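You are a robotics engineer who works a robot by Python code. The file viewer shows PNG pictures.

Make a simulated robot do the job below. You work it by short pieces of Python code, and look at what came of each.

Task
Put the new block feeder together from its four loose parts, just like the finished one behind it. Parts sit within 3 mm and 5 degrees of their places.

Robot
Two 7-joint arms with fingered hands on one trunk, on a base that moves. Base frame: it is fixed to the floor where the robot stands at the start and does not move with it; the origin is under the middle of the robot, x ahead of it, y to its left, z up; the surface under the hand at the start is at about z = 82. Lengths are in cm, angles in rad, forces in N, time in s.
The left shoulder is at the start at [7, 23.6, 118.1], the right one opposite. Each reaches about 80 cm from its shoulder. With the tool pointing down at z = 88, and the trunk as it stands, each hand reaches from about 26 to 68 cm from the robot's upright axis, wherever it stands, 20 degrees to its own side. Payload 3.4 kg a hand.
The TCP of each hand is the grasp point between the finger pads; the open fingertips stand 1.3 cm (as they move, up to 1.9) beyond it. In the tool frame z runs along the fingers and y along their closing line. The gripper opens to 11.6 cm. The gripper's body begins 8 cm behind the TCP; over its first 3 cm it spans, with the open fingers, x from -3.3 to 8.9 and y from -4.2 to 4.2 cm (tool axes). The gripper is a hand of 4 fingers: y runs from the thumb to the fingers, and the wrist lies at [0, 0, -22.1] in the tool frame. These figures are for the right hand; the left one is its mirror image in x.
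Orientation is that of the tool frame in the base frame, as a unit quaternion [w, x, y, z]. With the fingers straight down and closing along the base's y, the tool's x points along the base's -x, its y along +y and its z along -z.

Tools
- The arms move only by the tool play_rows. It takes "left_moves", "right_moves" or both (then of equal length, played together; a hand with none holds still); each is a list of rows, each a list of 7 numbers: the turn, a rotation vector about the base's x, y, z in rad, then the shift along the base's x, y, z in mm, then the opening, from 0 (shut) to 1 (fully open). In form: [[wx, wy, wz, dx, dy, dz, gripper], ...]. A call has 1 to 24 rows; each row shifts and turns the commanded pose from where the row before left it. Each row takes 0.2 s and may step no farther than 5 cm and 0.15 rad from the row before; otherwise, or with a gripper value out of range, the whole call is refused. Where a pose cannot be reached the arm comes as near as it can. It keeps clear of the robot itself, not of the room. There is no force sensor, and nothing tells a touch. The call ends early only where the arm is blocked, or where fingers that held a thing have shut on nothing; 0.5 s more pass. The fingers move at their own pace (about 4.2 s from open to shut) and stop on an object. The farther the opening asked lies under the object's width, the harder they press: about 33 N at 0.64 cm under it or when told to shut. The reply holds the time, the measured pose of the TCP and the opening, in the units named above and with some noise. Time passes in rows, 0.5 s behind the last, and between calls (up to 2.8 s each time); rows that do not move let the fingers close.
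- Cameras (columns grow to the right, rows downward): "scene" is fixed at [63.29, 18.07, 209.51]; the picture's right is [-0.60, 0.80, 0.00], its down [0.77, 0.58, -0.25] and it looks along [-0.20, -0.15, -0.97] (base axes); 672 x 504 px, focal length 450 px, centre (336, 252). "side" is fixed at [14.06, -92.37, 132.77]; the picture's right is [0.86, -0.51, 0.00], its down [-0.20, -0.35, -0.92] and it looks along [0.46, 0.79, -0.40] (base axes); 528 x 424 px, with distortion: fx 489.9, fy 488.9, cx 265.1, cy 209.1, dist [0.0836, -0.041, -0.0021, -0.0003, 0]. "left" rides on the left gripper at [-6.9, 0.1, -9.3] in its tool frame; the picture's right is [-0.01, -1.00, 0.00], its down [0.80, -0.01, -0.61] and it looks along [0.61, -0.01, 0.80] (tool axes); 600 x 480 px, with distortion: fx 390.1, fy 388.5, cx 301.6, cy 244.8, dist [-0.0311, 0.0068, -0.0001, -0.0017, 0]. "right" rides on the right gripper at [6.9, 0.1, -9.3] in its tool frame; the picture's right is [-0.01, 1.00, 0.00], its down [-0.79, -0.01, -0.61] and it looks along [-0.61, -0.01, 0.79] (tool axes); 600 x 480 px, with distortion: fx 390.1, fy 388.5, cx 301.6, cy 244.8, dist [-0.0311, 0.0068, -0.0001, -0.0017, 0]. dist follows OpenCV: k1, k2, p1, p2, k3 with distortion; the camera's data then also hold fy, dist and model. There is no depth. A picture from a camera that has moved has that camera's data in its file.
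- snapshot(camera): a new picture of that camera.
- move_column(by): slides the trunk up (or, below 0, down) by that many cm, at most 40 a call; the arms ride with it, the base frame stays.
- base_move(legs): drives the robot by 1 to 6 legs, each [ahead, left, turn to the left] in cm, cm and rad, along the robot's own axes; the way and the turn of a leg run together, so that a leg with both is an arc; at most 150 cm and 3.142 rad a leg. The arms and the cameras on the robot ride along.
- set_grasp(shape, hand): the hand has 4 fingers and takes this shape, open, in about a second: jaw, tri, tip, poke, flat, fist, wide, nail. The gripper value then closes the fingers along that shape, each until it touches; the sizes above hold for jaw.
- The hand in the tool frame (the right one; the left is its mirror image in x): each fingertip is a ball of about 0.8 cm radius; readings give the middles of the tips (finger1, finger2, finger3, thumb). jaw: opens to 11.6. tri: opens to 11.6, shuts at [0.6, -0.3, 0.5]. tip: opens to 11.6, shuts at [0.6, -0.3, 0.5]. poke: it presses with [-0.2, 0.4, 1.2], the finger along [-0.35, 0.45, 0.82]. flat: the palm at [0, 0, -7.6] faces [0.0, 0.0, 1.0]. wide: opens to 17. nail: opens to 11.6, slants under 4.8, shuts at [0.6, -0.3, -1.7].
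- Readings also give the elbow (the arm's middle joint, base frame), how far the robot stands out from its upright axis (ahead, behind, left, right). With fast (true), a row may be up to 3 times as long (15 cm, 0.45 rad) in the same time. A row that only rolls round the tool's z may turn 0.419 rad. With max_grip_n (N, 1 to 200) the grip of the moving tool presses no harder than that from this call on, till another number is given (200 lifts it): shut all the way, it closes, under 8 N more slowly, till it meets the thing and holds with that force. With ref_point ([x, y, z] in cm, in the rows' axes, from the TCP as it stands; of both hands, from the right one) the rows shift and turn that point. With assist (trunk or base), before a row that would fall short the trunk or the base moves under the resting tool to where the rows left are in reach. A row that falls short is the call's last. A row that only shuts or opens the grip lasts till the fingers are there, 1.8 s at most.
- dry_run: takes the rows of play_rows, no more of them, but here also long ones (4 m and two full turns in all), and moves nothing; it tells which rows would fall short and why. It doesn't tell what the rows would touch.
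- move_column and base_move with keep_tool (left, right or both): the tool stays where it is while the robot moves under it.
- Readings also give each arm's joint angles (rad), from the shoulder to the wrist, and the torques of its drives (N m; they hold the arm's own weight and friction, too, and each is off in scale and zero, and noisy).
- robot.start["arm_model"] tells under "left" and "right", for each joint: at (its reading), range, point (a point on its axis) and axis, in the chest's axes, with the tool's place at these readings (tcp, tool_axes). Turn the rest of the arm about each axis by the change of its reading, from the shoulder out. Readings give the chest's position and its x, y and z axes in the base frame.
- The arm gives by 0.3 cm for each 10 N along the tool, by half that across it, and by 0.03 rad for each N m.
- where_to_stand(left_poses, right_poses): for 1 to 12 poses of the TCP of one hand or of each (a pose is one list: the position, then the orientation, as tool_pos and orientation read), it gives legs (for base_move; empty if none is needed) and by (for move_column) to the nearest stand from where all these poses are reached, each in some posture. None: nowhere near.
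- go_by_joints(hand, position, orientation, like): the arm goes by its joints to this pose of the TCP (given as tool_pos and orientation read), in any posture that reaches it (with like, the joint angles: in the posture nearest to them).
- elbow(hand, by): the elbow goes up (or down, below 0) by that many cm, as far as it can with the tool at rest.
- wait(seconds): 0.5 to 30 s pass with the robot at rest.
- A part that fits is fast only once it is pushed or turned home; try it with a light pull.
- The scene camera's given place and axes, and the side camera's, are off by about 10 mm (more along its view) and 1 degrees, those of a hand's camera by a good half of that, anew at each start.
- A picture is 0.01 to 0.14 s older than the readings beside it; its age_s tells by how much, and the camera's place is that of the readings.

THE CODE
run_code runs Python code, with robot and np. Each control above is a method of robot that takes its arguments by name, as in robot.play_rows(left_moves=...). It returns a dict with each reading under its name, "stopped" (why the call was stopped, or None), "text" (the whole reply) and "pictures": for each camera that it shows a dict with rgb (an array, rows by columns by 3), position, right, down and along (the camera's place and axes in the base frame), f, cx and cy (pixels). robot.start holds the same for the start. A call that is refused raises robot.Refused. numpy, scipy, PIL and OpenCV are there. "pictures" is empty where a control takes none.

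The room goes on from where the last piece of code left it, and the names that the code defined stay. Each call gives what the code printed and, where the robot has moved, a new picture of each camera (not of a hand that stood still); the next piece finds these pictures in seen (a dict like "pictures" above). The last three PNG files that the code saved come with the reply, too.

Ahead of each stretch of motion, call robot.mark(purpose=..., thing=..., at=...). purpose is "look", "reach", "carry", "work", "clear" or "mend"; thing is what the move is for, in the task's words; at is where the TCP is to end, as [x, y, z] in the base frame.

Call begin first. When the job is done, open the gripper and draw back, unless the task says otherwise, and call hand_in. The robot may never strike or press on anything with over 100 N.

Request:
begin()

```text
The code runs in /workdir/runs/start0.
time_s: 0.0
left_tool_pos: [44.57, 23.36, 109.42]
left_orientation: [-0.001, 0.0, 1.0, 0.0]
left_grip_width: 11.56
left_shape: jaw
left_fingertips: [[-1.87, 6.67, 0.42], [1.89, 6.58, 0.5], [1.88, -6.59, 0.48], [-1.88, -6.58, 0.55]]
left_joint angles: [1.515, 0.911, -1.079, 1.84, -1.48, 2.011, -0.63]
left_joint torques: [10.3, -0.17, 5.63, -0.09, -0.1, -0.05, 0.01]
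left_elbow: [25.63, 43.86, 118.35]
right_tool_pos: [54.58, -15.79, 117.86]
right_orientation: [-0.001, 0.0, 1.0, 0.0]
right_grip_width: 11.6
right_shape: jaw
right_fingertips: [[1.87, 6.56, 0.52], [-1.93, 6.59, 0.44], [-1.92, -6.59, 0.53], [1.95, -6.64, 0.53]]
right_joint angles: [1.887, 0.401, -1.344, 1.061, -1.477, 2.012, 2.286]
right_joint torques: [15.92, -0.94, 4.32, 1.63, -0.07, 0.2, -0.05]
right_elbow: [31.91, -32.25, 126.94]
trunk travel left (down, up): [-68.8, 25.2]
robot x, y, heading: [-0.3, -0.01, -0.004]
stands out: [59.7, 26.3, 51.2, 38.9]
chest position: [0.36, -0.03, 118.18]
chest axes: [[1.0, 0.0, -0.0032], [0.0, 1.0, -0.0005], [0.0032, 0.0005, 1.0]]
at 0 s; pictures: scene, right, left, side
```

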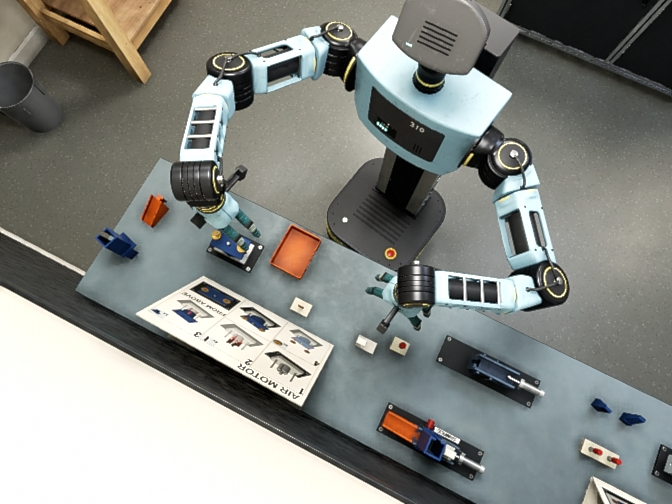

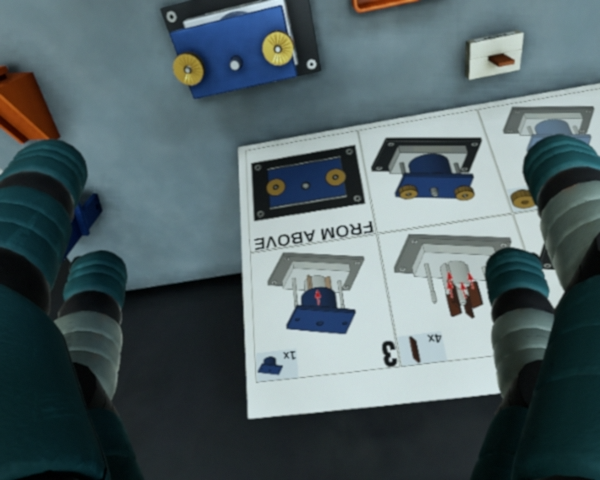

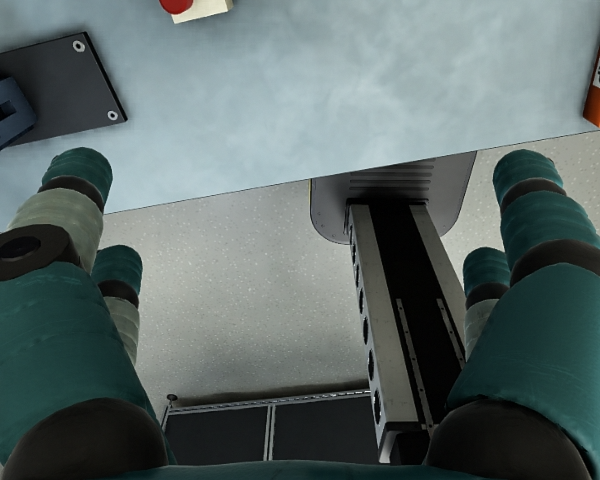

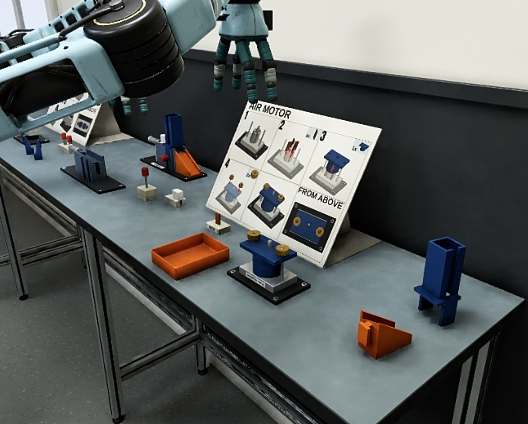

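```python
from PIL import Image
import numpy as np, cv2
print(robot.start.keys())
P=robot.start['pictures']
for k,v in P.items():
    print(k,{a:(b if a!='rgb' else b.shape) for a,b in v.items()})
def crop(p,box,s,name):
    im=Image.fromarray(p['rgb'] if isinstance(p,dict) else p).crop(box)
    im=im.resize((int(im.width*s),int(im.height*s)),Image.BICUBIC); im.save(name)
crop(P['scene'],(340,300,672,504),4,'a.png')
crop(P['side'],(0,80,240,240),5,'b.png')
crop(P['side'],(330,210,500,380),6,'c.png')
print(robot.start['arm_model'])
```

```text
dict_keys(['stopped', 'text', 'time_s', 'left_tool_pos', 'left_orientation', 'left_grip_width', 'left_shape', 'left_fingertips', 'left_joint angles', 'left_joint torques', 'left_elbow', 'right_tool_pos', 'right_orientation', 'right_grip_width', 'right_shape', 'right_fingertips', 'right_joint angles', 'right_joint torques', 'right_elbow', 'trunk travel left (down, up)', 'robot x, y, heading', 'stands out', 'chest position', 'chest axes', 'pictures', 'arm_model'])
scene {'position': array([ 63.29,  18.07, 209.51]), 'right': array([-0.6038,  0.7971,  0.    ]), 'down': array([ 0.7724,  0.585 , -0.2474]), 'along': array([-0.1972, -0.1494, -0.9689]), 'f': 450.5, 'cx': 336.0, 'cy': 252.0, 'age_s': 0.111, 'rgb': (504, 672, 3)}
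right {'position': array([ 47.84, -15.94, 127.18]), 'right': array([ 0.0102,  0.9999, -0.0011]), 'down': array([ 0.7944, -0.0074,  0.6073]), 'along': array([ 0.6073, -0.0071, -0.7944]), 'f': 390.1, 'cx': 301.6, 'cy': 244.8, 'fy': 388.5, 'dist': array([-0.0311,  0.0068, -0.0001, -0.0017,  0.    ]), 'model': 'radial', 'age_s': 0.052, 'rgb': (480, 600, 3)}
left {'position': array([ 51.51,  23.68, 118.58]), 'right': array([ 9.9e-03, -1.0e+00, -8.0e-04]), 'down': array([-0.7938, -0.0084,  0.6081]), 'along': array([-0.6081, -0.0055, -0.7938]), 'f': 390.1, 'cx': 301.6, 'cy': 244.8, 'fy': 388.5, 'dist': array([-0.0311,  0.0068, -0.0001, -0.0017,  0.    ]), 'model': 'radial', 'age_s': 0.047, 'rgb': (480, 600, 3)}
side {'position': array([ 14.06, -92.37, 132.77]), 'right': array([ 0.8629, -0.5054,  0.    ]), 'down': array([-0.2038, -0.3479, -0.9151]), 'along': array([ 0.4625,  0.7896, -0.4032]), 'f': 489.9, 'cx': 265.1, 'cy': 209.1, 'fy': 488.9, 'dist': array([ 0.0836, -0.041 , -0.0021, -0.0003,  0.    ]), 'model': 'radial', 'age_s': 0.064, 'rgb': (424, 528, 3)}
{'left': {'at': [1.51564, 0.91106, -1.07826, 1.84028, -1.48091, 2.01079, -0.63006], 'range': [[-1.15192, 2.96706], [-0.40143, 2.56563], [-2.56563, 2.56563], [0.03491, 2.51327], [-2.86234, 2.86234], [-2.00713, 2.00713], [-3.00197, 3.00197]], 'point': [[6.63, 16.86, 0.04], [6.63, 23.55, 0.04], [11.65, 30.04, -0.22], [25.43, 43.62, 0.43], [32.83, 38.29, 4.83], [43.79, 23.2, 13.67], [43.82, 23.2, 8.17]], 'axis': [[0.0, -1.0, -0.0005], [0.052, -0.0005, 0.9986], [-0.6121, -0.7902, 0.0315], [0.3273, -0.2894, -0.8995], [-0.531, 0.7311, -0.4284], [0.8079, 0.5894, 0.0045], [-0.0052, -0.0005, 1.0]], 'slides': [False, False, False, False, False, False, False], 'tcp': [43.9, 23.21, -8.47], 'tool_axes': [[-1.0, -0.0002, -0.0052], [-0.0002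, 1.0, 0.0005], [0.0052, 0.0005, -1.0]]}, 'right': {'at': [1.88653, 0.40195, -1.34408, 1.06186, -1.47602, 2.01202, 2.28621], 'range': [[-1.15192, 2.96706], [-0.40143, 2.56563], [-2.56563, 2.56563], [0.03491, 2.51327], [-2.86234, 2.86234], [-2.00713, 2.00713], [-3.00197, 3.00197]], 'point': [[6.63, -16.97, 0.02], [6.63, -23.66, 0.02], [13.8, -26.87, 2.39], [31.36, -31.79, 8.86], [39.75, -28.27, 13.31], [53.79, -16.05, 22.22], [53.83, -16.05, 16.72]], 'axis': [[0.0, -1.0, -0.0005], [0.3136, 0.0004, -0.9496], [0.8739, -0.3913, 0.2884], [-0.389, -0.2073, 0.8976], [0.6803, 0.5923, 0.4316], [-0.6551, 0.7555, -0.0041], [0.0066, 0.0003, -1.0]], 'slides': [False, False, False, False, False, False, False], 'tcp': [53.94, -16.04, 0.08], 'tool_axes': [[-1.0, 0.0011, -0.0066], [0.0011, 1.0, 0.0003], [0.0066, 0.0003, -1.0]]}}
at 0 s; pictures: a.png, b.png, c.png
```

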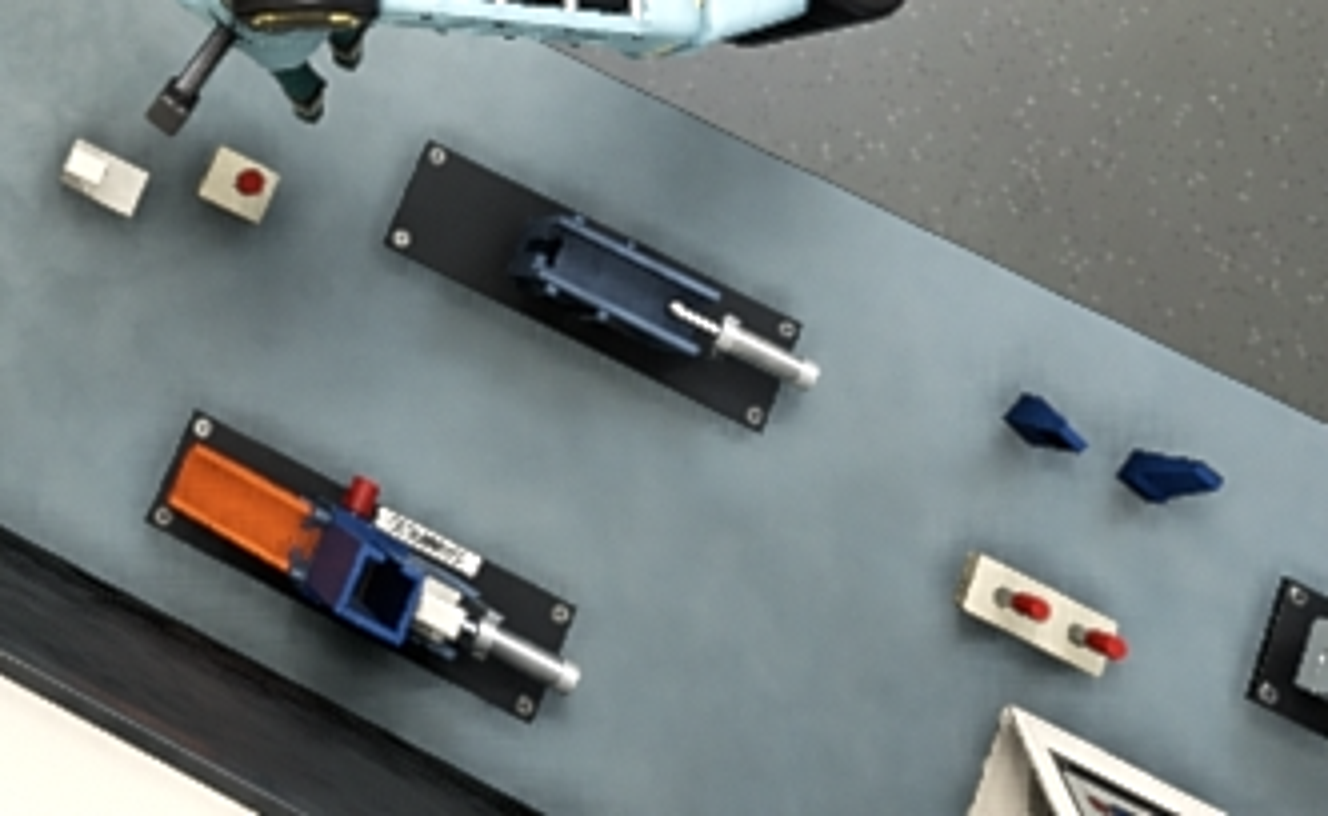

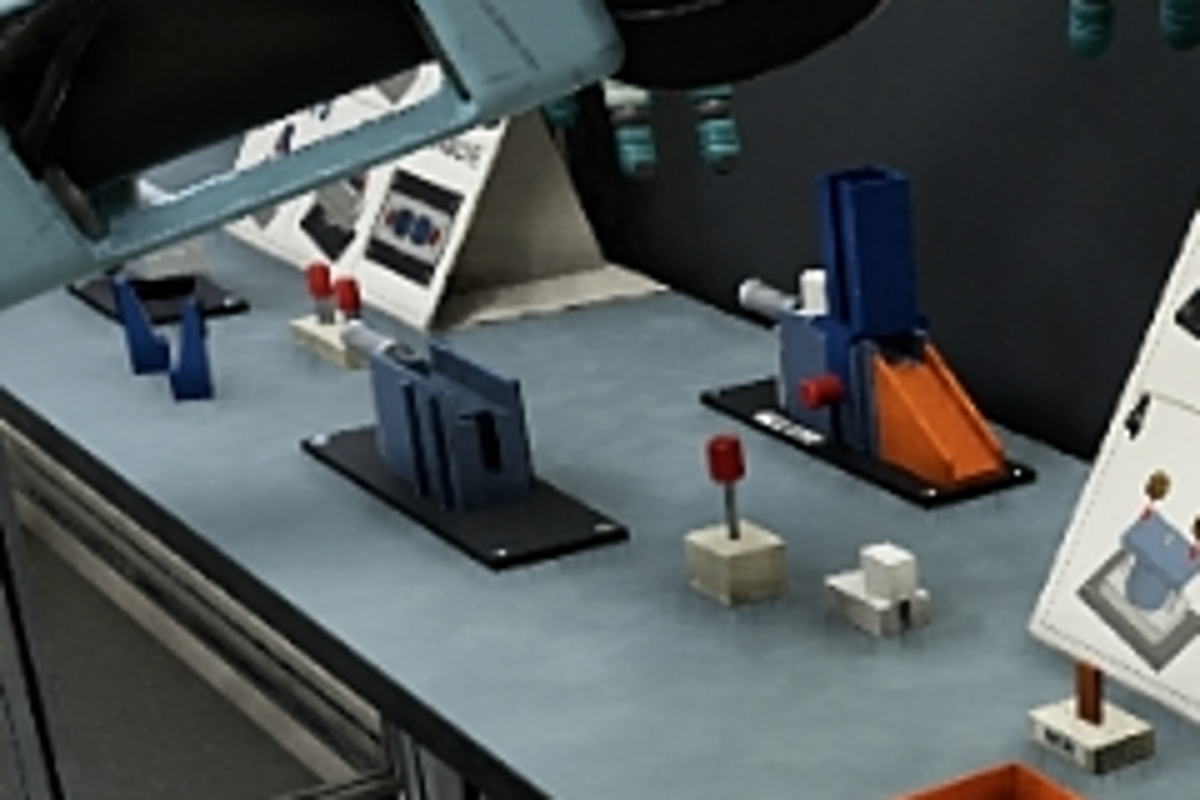

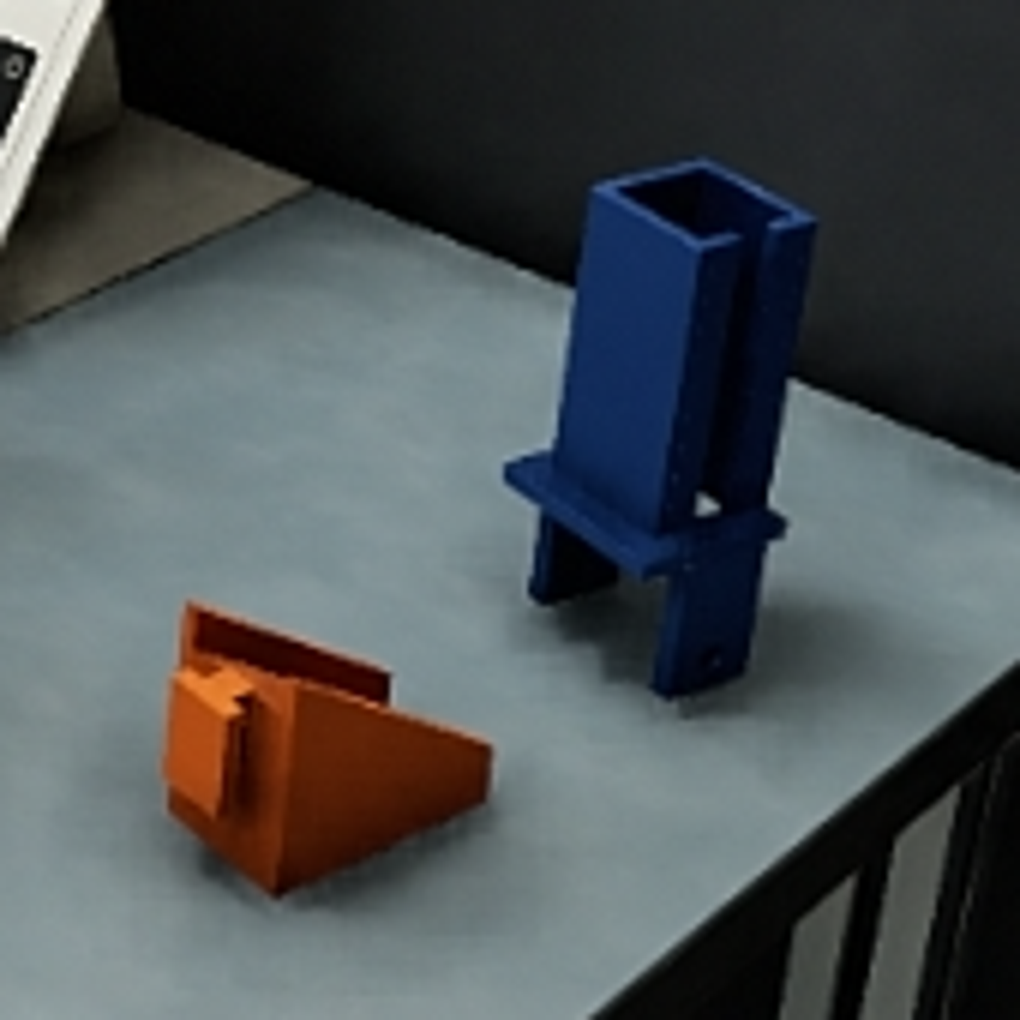

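```python
from scipy.spatial.transform import Rotation as Rot
np.set_printoptions(precision=3,suppress=True,linewidth=150)
def Kd(c):
    K=np.array([[c['f'],0,c['cx']],[0,c.get('fy',c['f']),c['cy']],[0,0,1.]])
    return K,np.array(c.get('dist',np.zeros(5)),float)
def Rc(c): return np.array([c['right'],c['down'],c['along']],float)
def ray(c,uv):
    K,d=Kd(c)
    n=cv2.undistortPoints(np.array(uv,float).reshape(-1,1,2),K,d).reshape(-1,2)
    v=np.c_[n,np.ones(len(n))]@Rc(c)
    return v/np.linalg.norm(v,axis=1,keepdims=True)
def onz(c,uv,z):
    r=ray(c,uv); p=np.array(c['position'])
    return p+r*((z-p[2])/r[:,2:3])
def proj(c,X):
    X=np.array(X,float).reshape(-1,3)
    Y=(X-c['position'])@Rc(c).T
    K,d=Kd(c)
    x=Y[:,0]/Y[:,2];y=Y[:,1]/Y[:,2];r2=x*x+y*y
    k=1+d[0]*r2+d[1]*r2**2+d[4]*r2**3
    xd=x*k+2*d[2]*x*y+d[3]*(r2+2*x*x); yd=y*k+d[2]*(r2+2*y*y)+2*d[3]*x*y
    return np.c_[K[0,0]*xd+K[0,2],K[1,1]*yd+K[1,2]]
def tri(obs):
    A=np.zeros((3,3));b=np.zeros(3)
    for c,uv in obs:
        r=ray(c,uv)[0];M=np.eye(3)-np.outer(r,r);A+=M;b+=M@c['position']
    X=np.linalg.solve(A,b)
    return X,[ (proj(c,X)[0]-uv).round(1) for c,uv in obs]
def snap(cam,n=6):
    L=[robot.snapshot(camera=cam) for i in range(n)]
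    Ps=[l['pictures'][cam] for l in L]
    c=dict(Ps[-1]); c['f32']=np.mean([p['rgb'].astype(np.float32) for p in Ps],0)
    c['rgb']=np.clip(c['f32']+.5,0,255).astype(np.uint8)
    for k in ['position','right','down','along']: c[k]=np.mean([p[k] for p in Ps],0)
    c['replies']=[{k:v for k,v in l.items() if k!='pictures'} for l in L]
    return c
S0=snap('scene',8); D0=snap('side',8)
print(S0['replies'][-1])
from PIL import ImageDraw
def zoom(c,box,s,name,gamma=1.0,pts=None,grid=10,lines=None):
    a=c['f32'] if 'f32' in c else c['rgb'].astype(np.float32)
    a=255*(np.clip(a,0,255)/255)**gamma
    x0,y0,x1,y1=box
    a=cv2.resize(a[y0:y1,x0:x1],None,fx=s,fy=s,interpolation=cv2.INTER_CUBIC)
    im=Image.fromarray(np.clip(a,0,255).astype(np.uint8)); d=ImageDraw.Draw(im)
    T=lambda u,v:((u-x0+.5)*s,(v-y0+.5)*s)
    if grid:
        for u in range(-(-x0//grid)*grid,x1,grid):
            X=T(u,0)[0]; d.line([X,0,X,8],fill=(255,255,0)); d.text((X+2,8),str(u),fill=(255,255,0))
        for v in range(-(-y0//grid)*grid,y1,grid):
            Y=T(0,v)[1]; d.line([0,Y,8,Y],fill=(255,255,0)); d.text((10,Y-5),str(v),fill=(255,255,0))
    if pts is not None:
        for u,v in pts:
            X,Y=T(u,v); d.ellipse([X-2,Y-2,X+2,Y+2],outline=(0,255,0))
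    if lines is not None:
        for a_,b_ in lines:
            d.line([*T(*a_),*T(*b_)],fill=(0,255,0))
    im.save(name)
zoom(S0,(425,320,555,420),10,'a.png',0.6)
zoom(S0,(365,390,495,490),10,'b.png',0.6)
zoom(S0,(85,180,185,280),10,'c.png',0.6)
```

```text
{'stopped': None, 'text': 'taken', 'taken': ''}
at 0 s; pictures: a.png, b.png, c.png
```

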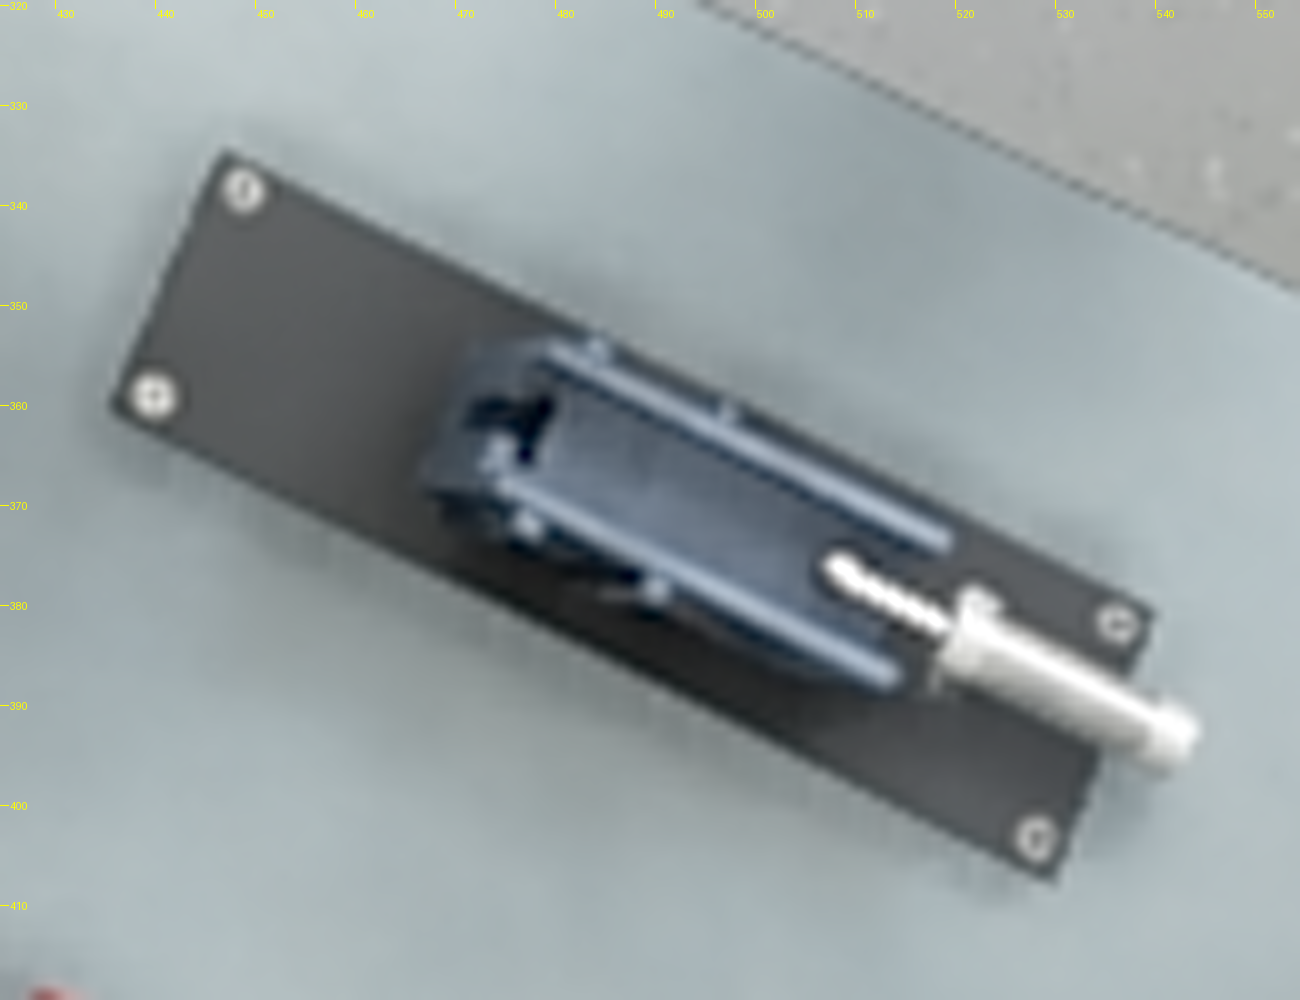

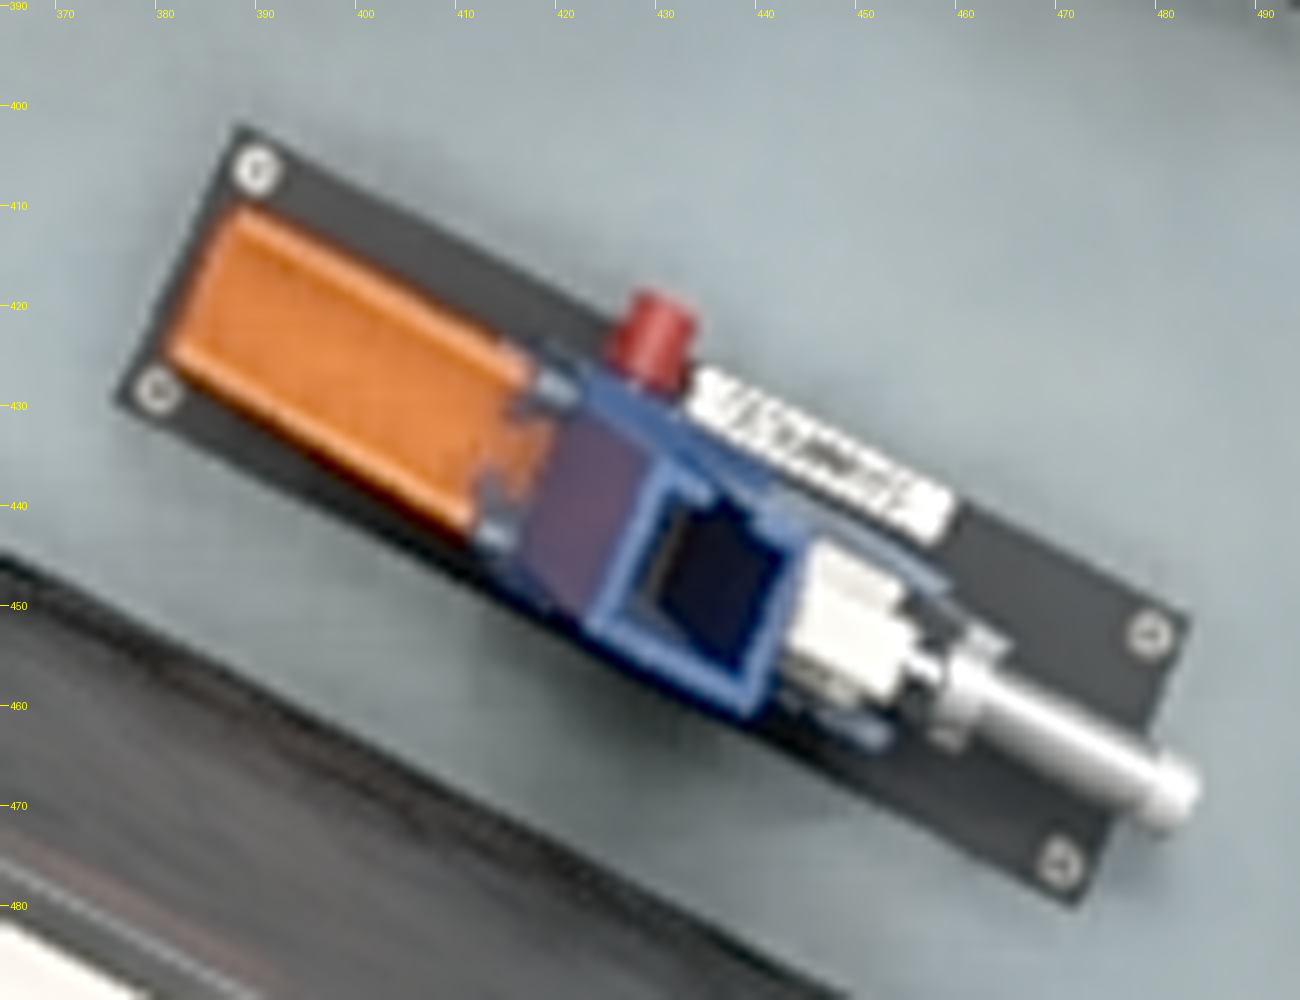

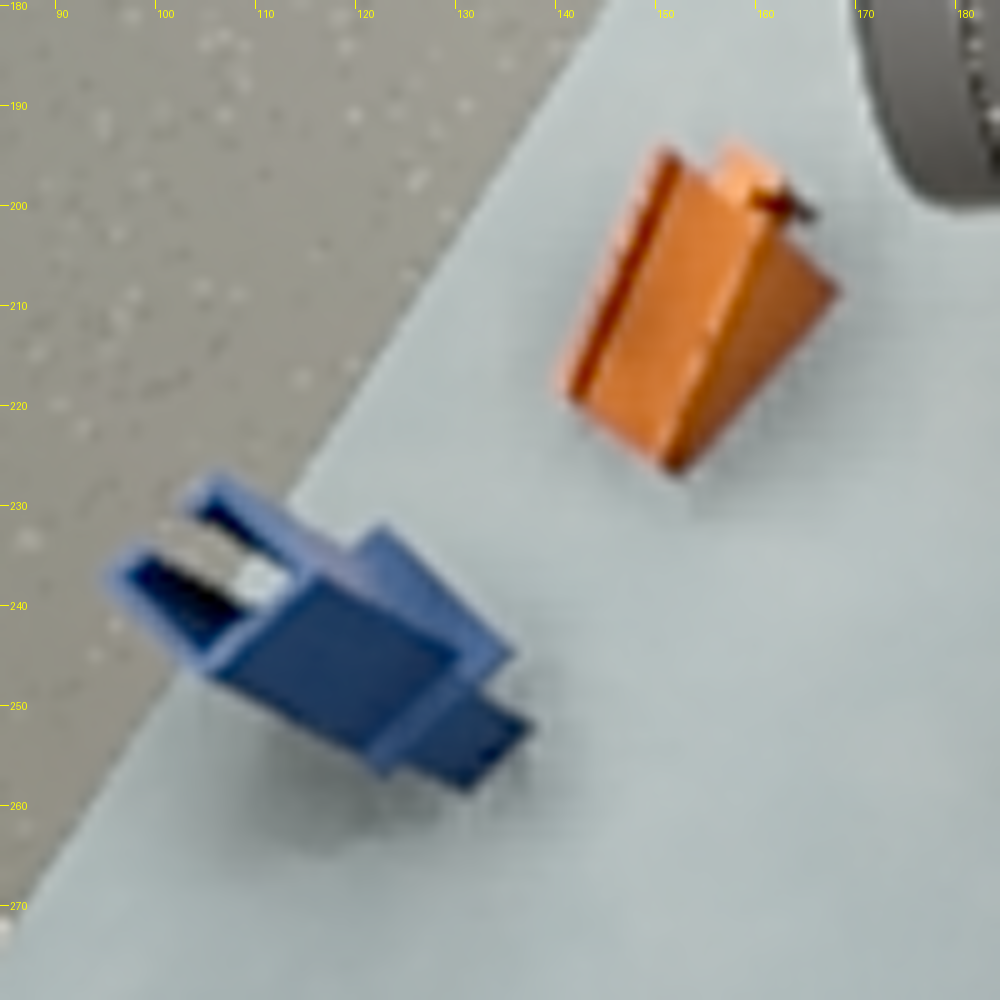

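```python
zoom(D0,(52,135,132,200),16,'a.png',0.55)
zoom(D0,(132,105,212,187),13,'b.png',0.55)
zoom(D0,(130,160,195,213),18,'c.png',0.9)
```

```text
at 0 s; pictures: a.png, b.png, c.png
```

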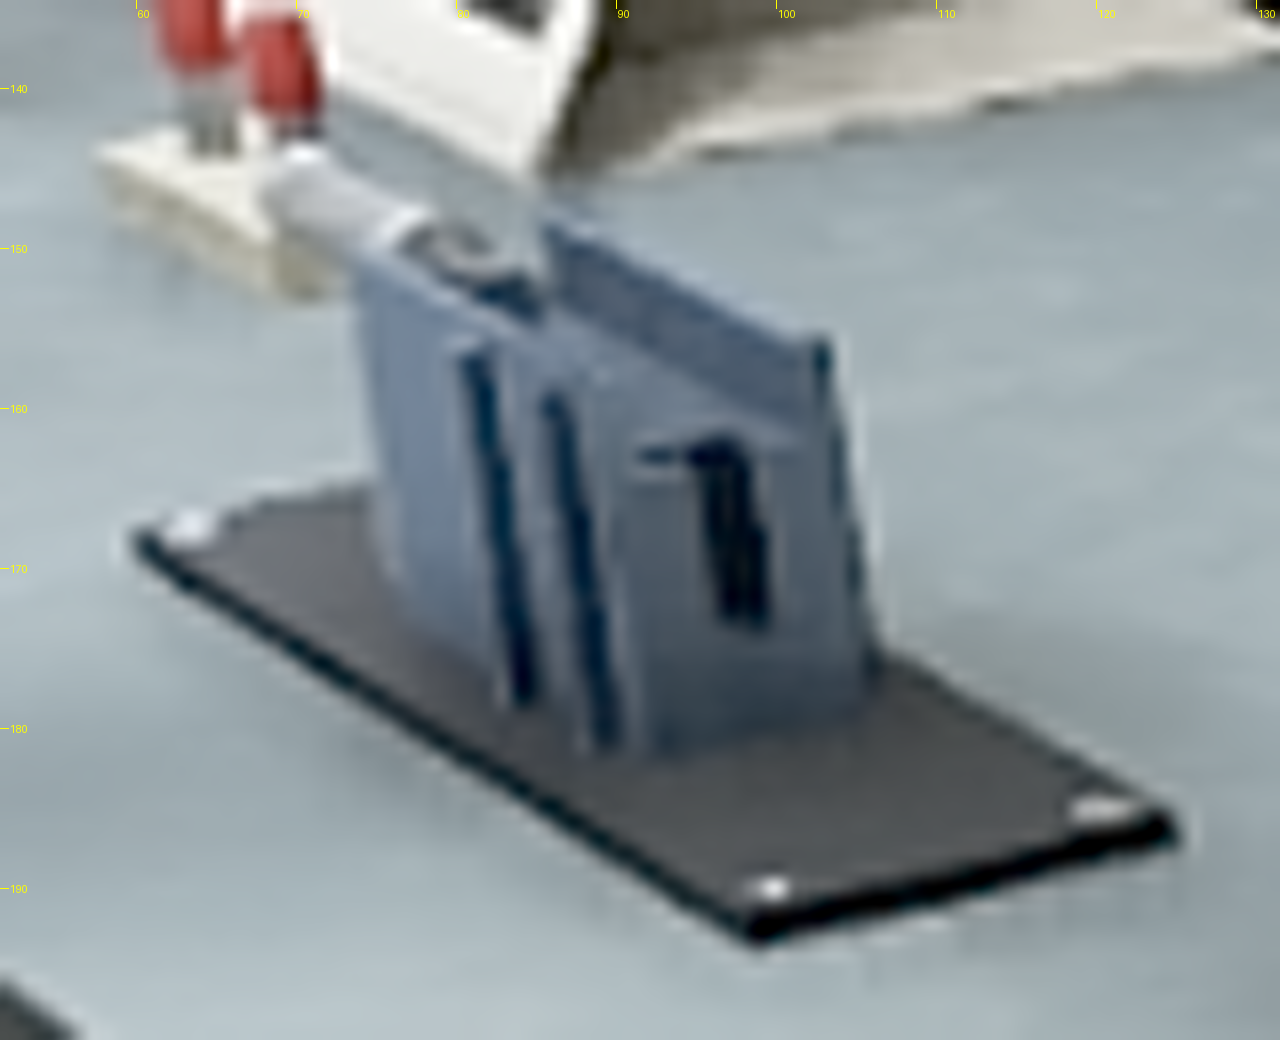

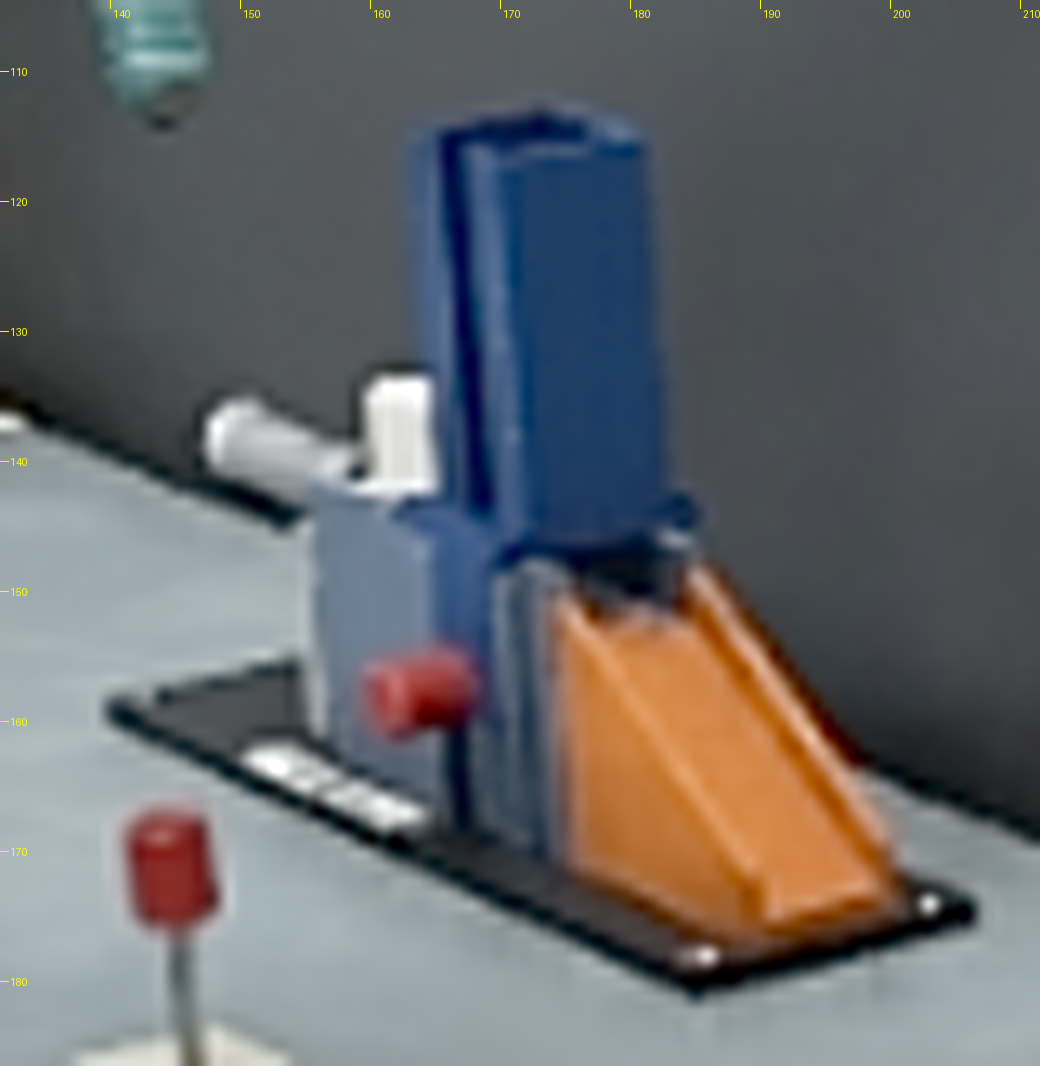

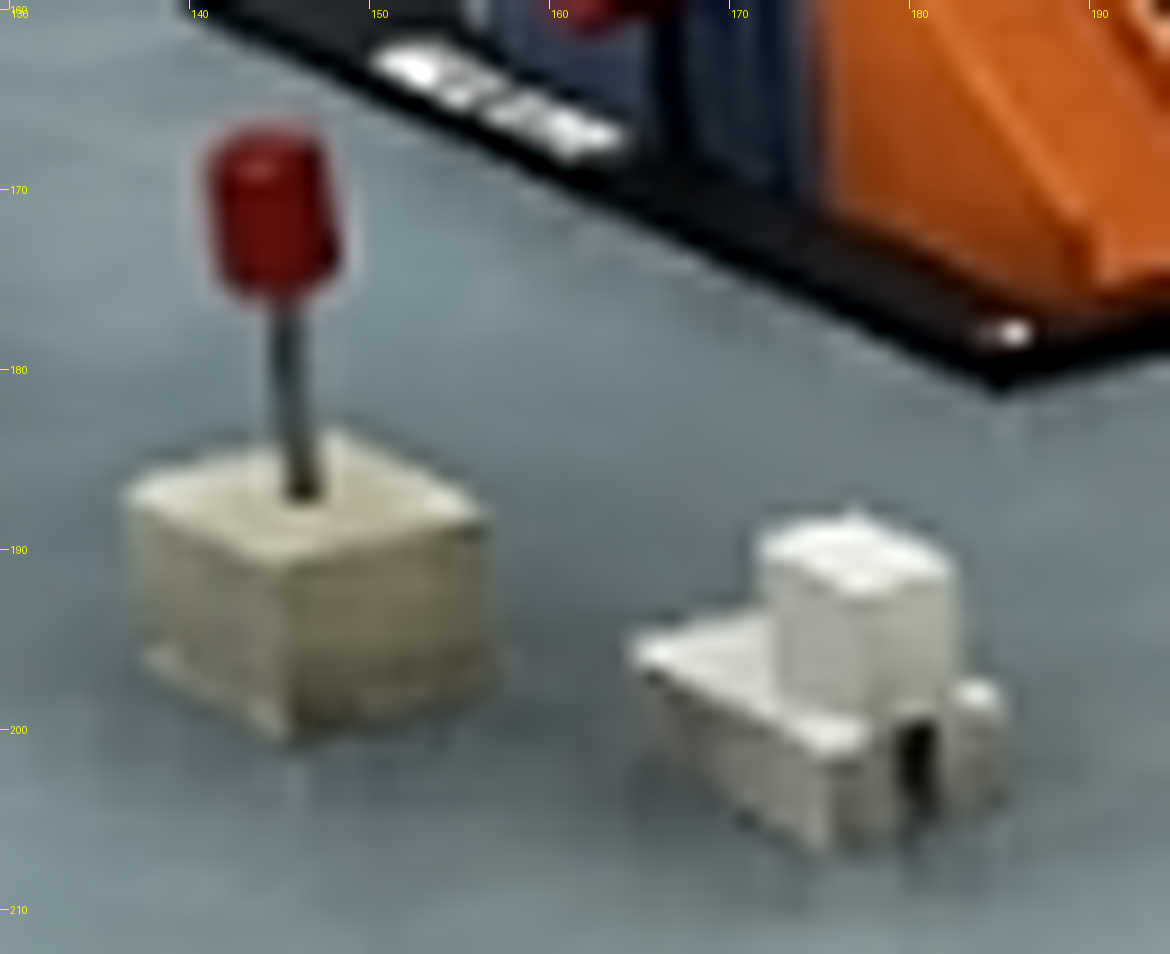

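```python
zoom(S0,(348,325,418,365),18,'a.png',1.5)
zoom(D0,(350,300,420,365),16,'b.png',0.55)
zoom(D0,(405,230,475,332),11,'c.png',0.45)
```

```text
at 0 s; pictures: a.png, b.png, c.png
```

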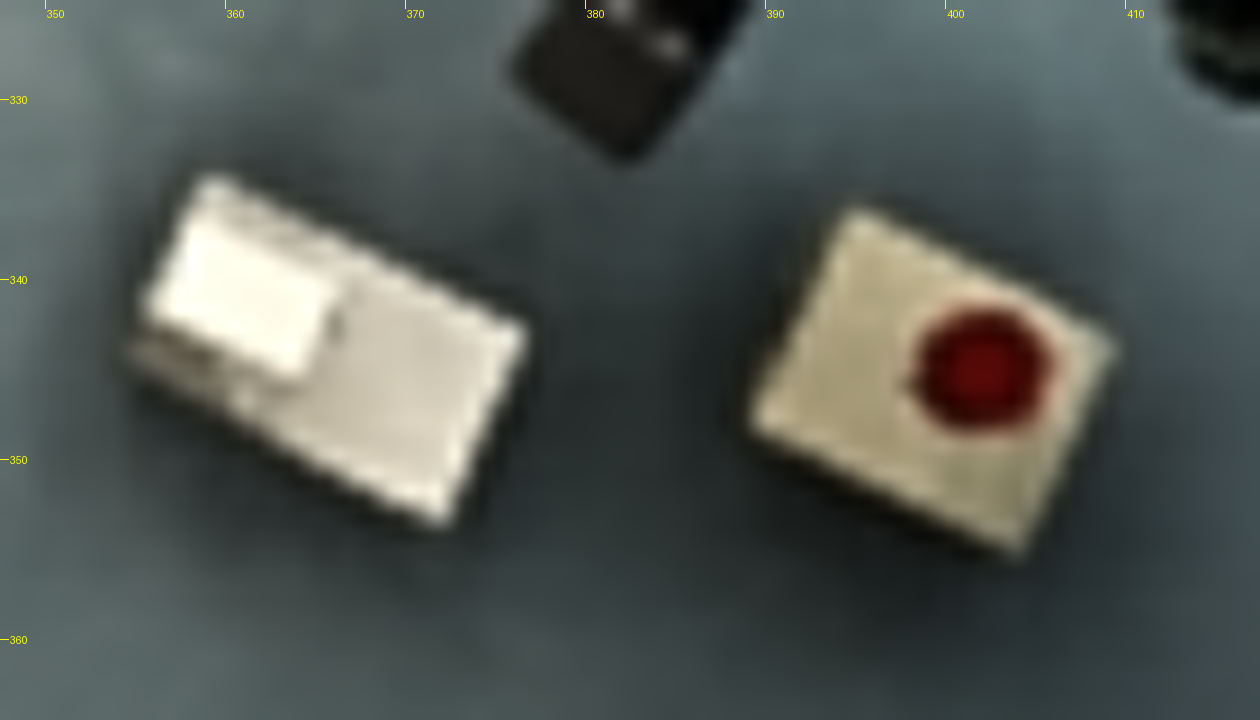

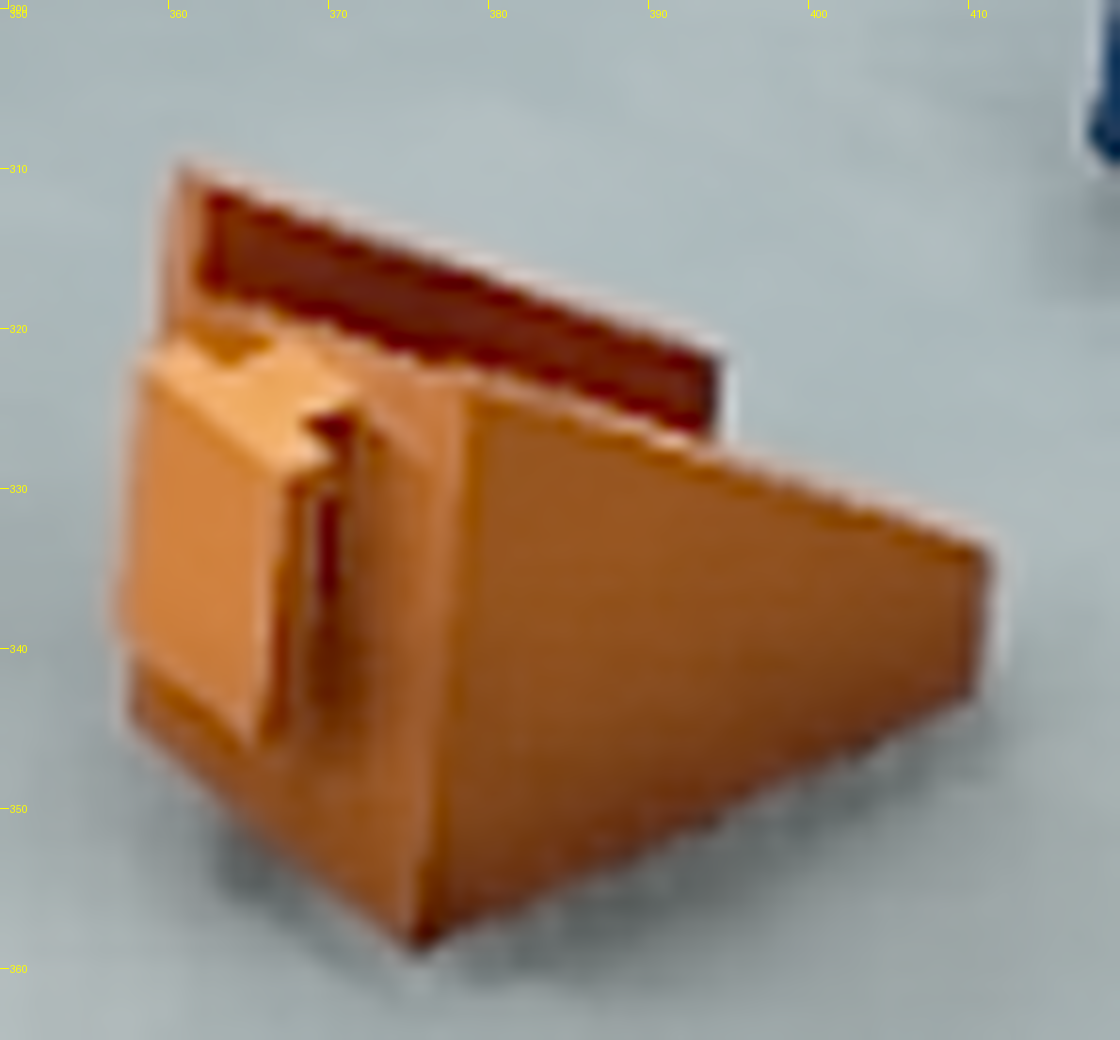

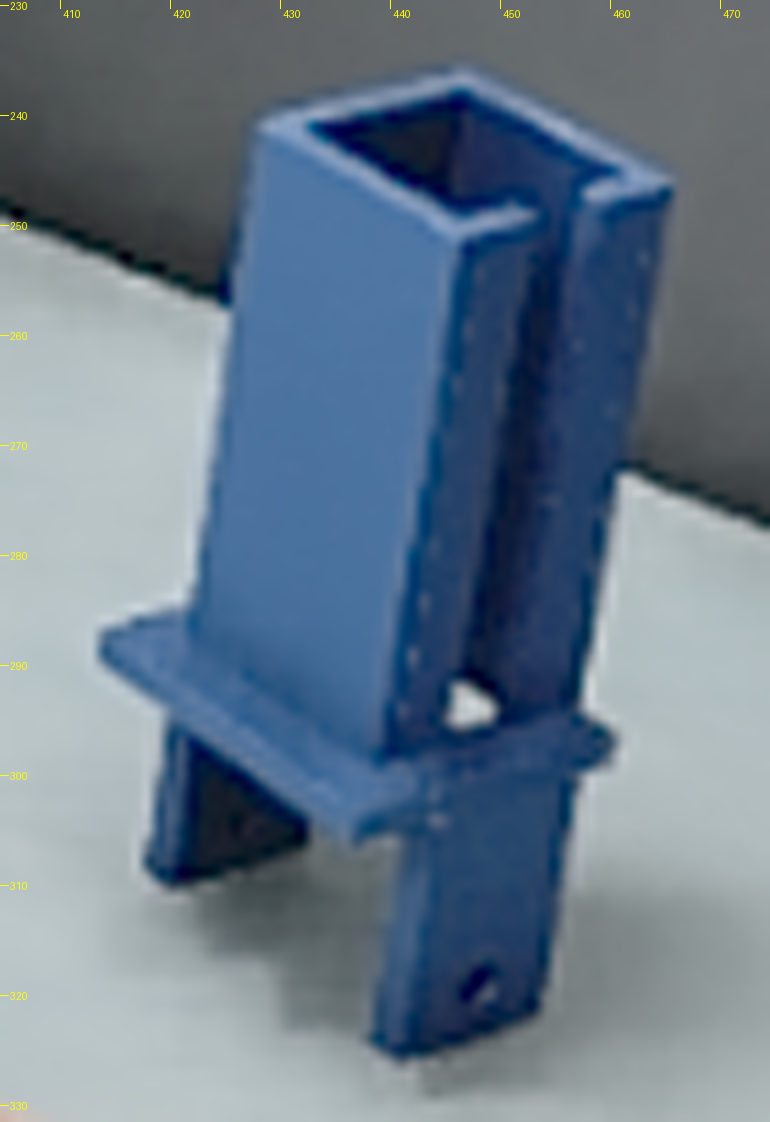

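```python
pairs={
'A':((448.8,338.5),(99.7,190.0)),'B':((439.9,359.0),(120.3,185.0)),'C':((536.2,381.8),(63.5,167.3)),
'As':((390.2,406.3),(185.8,178.0)),'Bs':((380.2,428.5),(203.0,174.1)),
'm1':((116.5,237),(428,240.5)),'m2':((105,247),(446.5,235.5)),'m3':((94.5,237),(465.5,246)),'m4':((106,226.5),(446,251)),
'c_bl_bot':((168.7,208.7),(357.5,344.5)),'c_br_top':((150.3,194),(379,324)),'c_bl_top':((161,201.5),(361,309.7)),'c_fr_top':((140,218),(411.5,333.5)),
'knob':((402.3,345.1),(144.2,167.8)),'ptab':((361,341.2),(177,190.3)),
'blk1':((395,335.7),(144.8,190.8)),'blk2':((409.7,343.6),(136.2,187)),'blk3':((389,348),(156.5,188.2)),
'sm1':((430,434.5),(170.5,116.3)),'sm2':((423,452.5),(181.3,115)),
'rail_n0':((479,354.2),(89,158.3)),'rail_f0':((474,367.5),(102.7,155.6)),'rail_f1':((514.3,387.4),(86,147.5)),'rail_n1':((519.6,373.7),(74,150))}
for k,(a,b) in pairs.items():
    X,e=tri([(S0,a),(D0,b)]); print(k,X.round(1),e)
L0=snap('left',6); R0=snap('right',6)
zoom(L0,(0,0,260,170),5,'a.png',0.6,grid=20)
zoom(R0,(0,0,330,300),4,'b.png',0.6,grid=20)
print(onz(S0,[(448.8,338.5),(439.9,359.0),(536.2,381.8),(528.1,403.3)],82.8))
print(onz(S0,[(162,158),(672,406),(77,290),(470,504)],82))
print(onz(L0,[(79,46),(113,115),(110,212),(598,130)],82.5))
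```

```text
A [38.5 38.2 83.3] [array([-0.1,  0. ]), array([-0.1,  0. ])]
B [44.4 39.4 83.3] [array([ 0.2, -0.2]), array([0.3, 0. ])]
C [33.8 63.4 83.1] [array([ 0., -0.]), array([0., 0.])]
As [62.5 35.7 83.2] [array([ 0.6, -0.4]), array([0.7, 0. ])]
Bs [68.5 36.9 83. ] [array([ 0.9, -0.5]), array([ 0.9, -0. ])]
m1 [ 71.1 -46.4  97.4] [array([ 2.8, -0.3]), array([ 4.3, -1.2])]
m2 [ 74.8 -46.8  97.5] [array([ 3. , -0.2]), array([ 4.5, -1.3])]
m3 [ 74.5 -50.7  97.6] [array([ 3.3, -0.1]), array([ 5.3, -1.5])]
m4 [ 70.6 -50.4  97.6] [array([ 3.2, -0.2]), array([ 5.1, -1.4])]
c_bl_bot [ 56.6 -48.1  84.2] [array([ 1.7, -0.4]), array([ 3.2, -0.5])]
c_br_top [ 56.8 -51.9  90.4] [array([ 2. , -0.3]), array([ 3.9, -0.7])]
c_bl_top [ 56.7 -48.   90.4] [array([ 1.6, -0.3]), array([ 2.9, -0.5])]
c_fr_top [ 63.8 -51.8  86. ] [array([ 2. , -0.3]), array([ 3.7, -0.7])]
knob [48.5 28.4 90.9] [array([ 0.3, -0.2]), array([0.4, 0. ])]
ptab [53.7 19.4 86.7] [array([ 0.6, -0.4]), array([0.7, 0. ])]
blk1 [47.1 25.8 85.6] [array([-0.1,  0.1]), array([-0.1, -0. ])]
blk2 [46.3 30.3 85.4] [array([ 0.2, -0.1]), array([0.3, 0. ])]
blk3 [50.6 26.5 85.5] [array([ 0.3, -0.2]), array([0.4, 0. ])]
sm1 [62.2 44.2 99.7] [array([ 0.1, -0.1]), array([0.1, 0. ])]
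sm2 [66.1 45.2 99.4] [array([ 0.9, -0.6]), array([0.8, 0. ])]
rail_n0 [38.4 45.6 90.3] [array([ 0.2, -0.2]), array([0.2, 0. ])]
rail_f0 [42.1 46.3 90.3] [array([-0.3,  0.2]), array([-0.3, -0. ])]
rail_f1 [40.  57.2 90.1] [array([-0.1,  0.1]), array([-0.1, -0. ])]
rail_n1 [36.4 56.5 90.1] [array([-0.4,  0.3]), array([-0.5, -0.1])]
[[38.347 38.329 82.8  ]
 [44.425 39.448 82.8  ]
 [33.692 63.553 82.8  ]
 [39.771 64.679 82.8  ]]
[[ 45.892 -62.463  82.   ]
 [ 16.872  96.15   82.   ]
 [ 90.999 -53.857  82.   ]
 [ 69.654  65.851  82.   ]]
[[44.944 42.442 82.5  ]
 [39.023 41.183 82.5  ]
 [28.214 44.548 82.5  ]
 [38.195 -5.106 82.5  ]]
at 0 s; pictures: a.png, b.png
```

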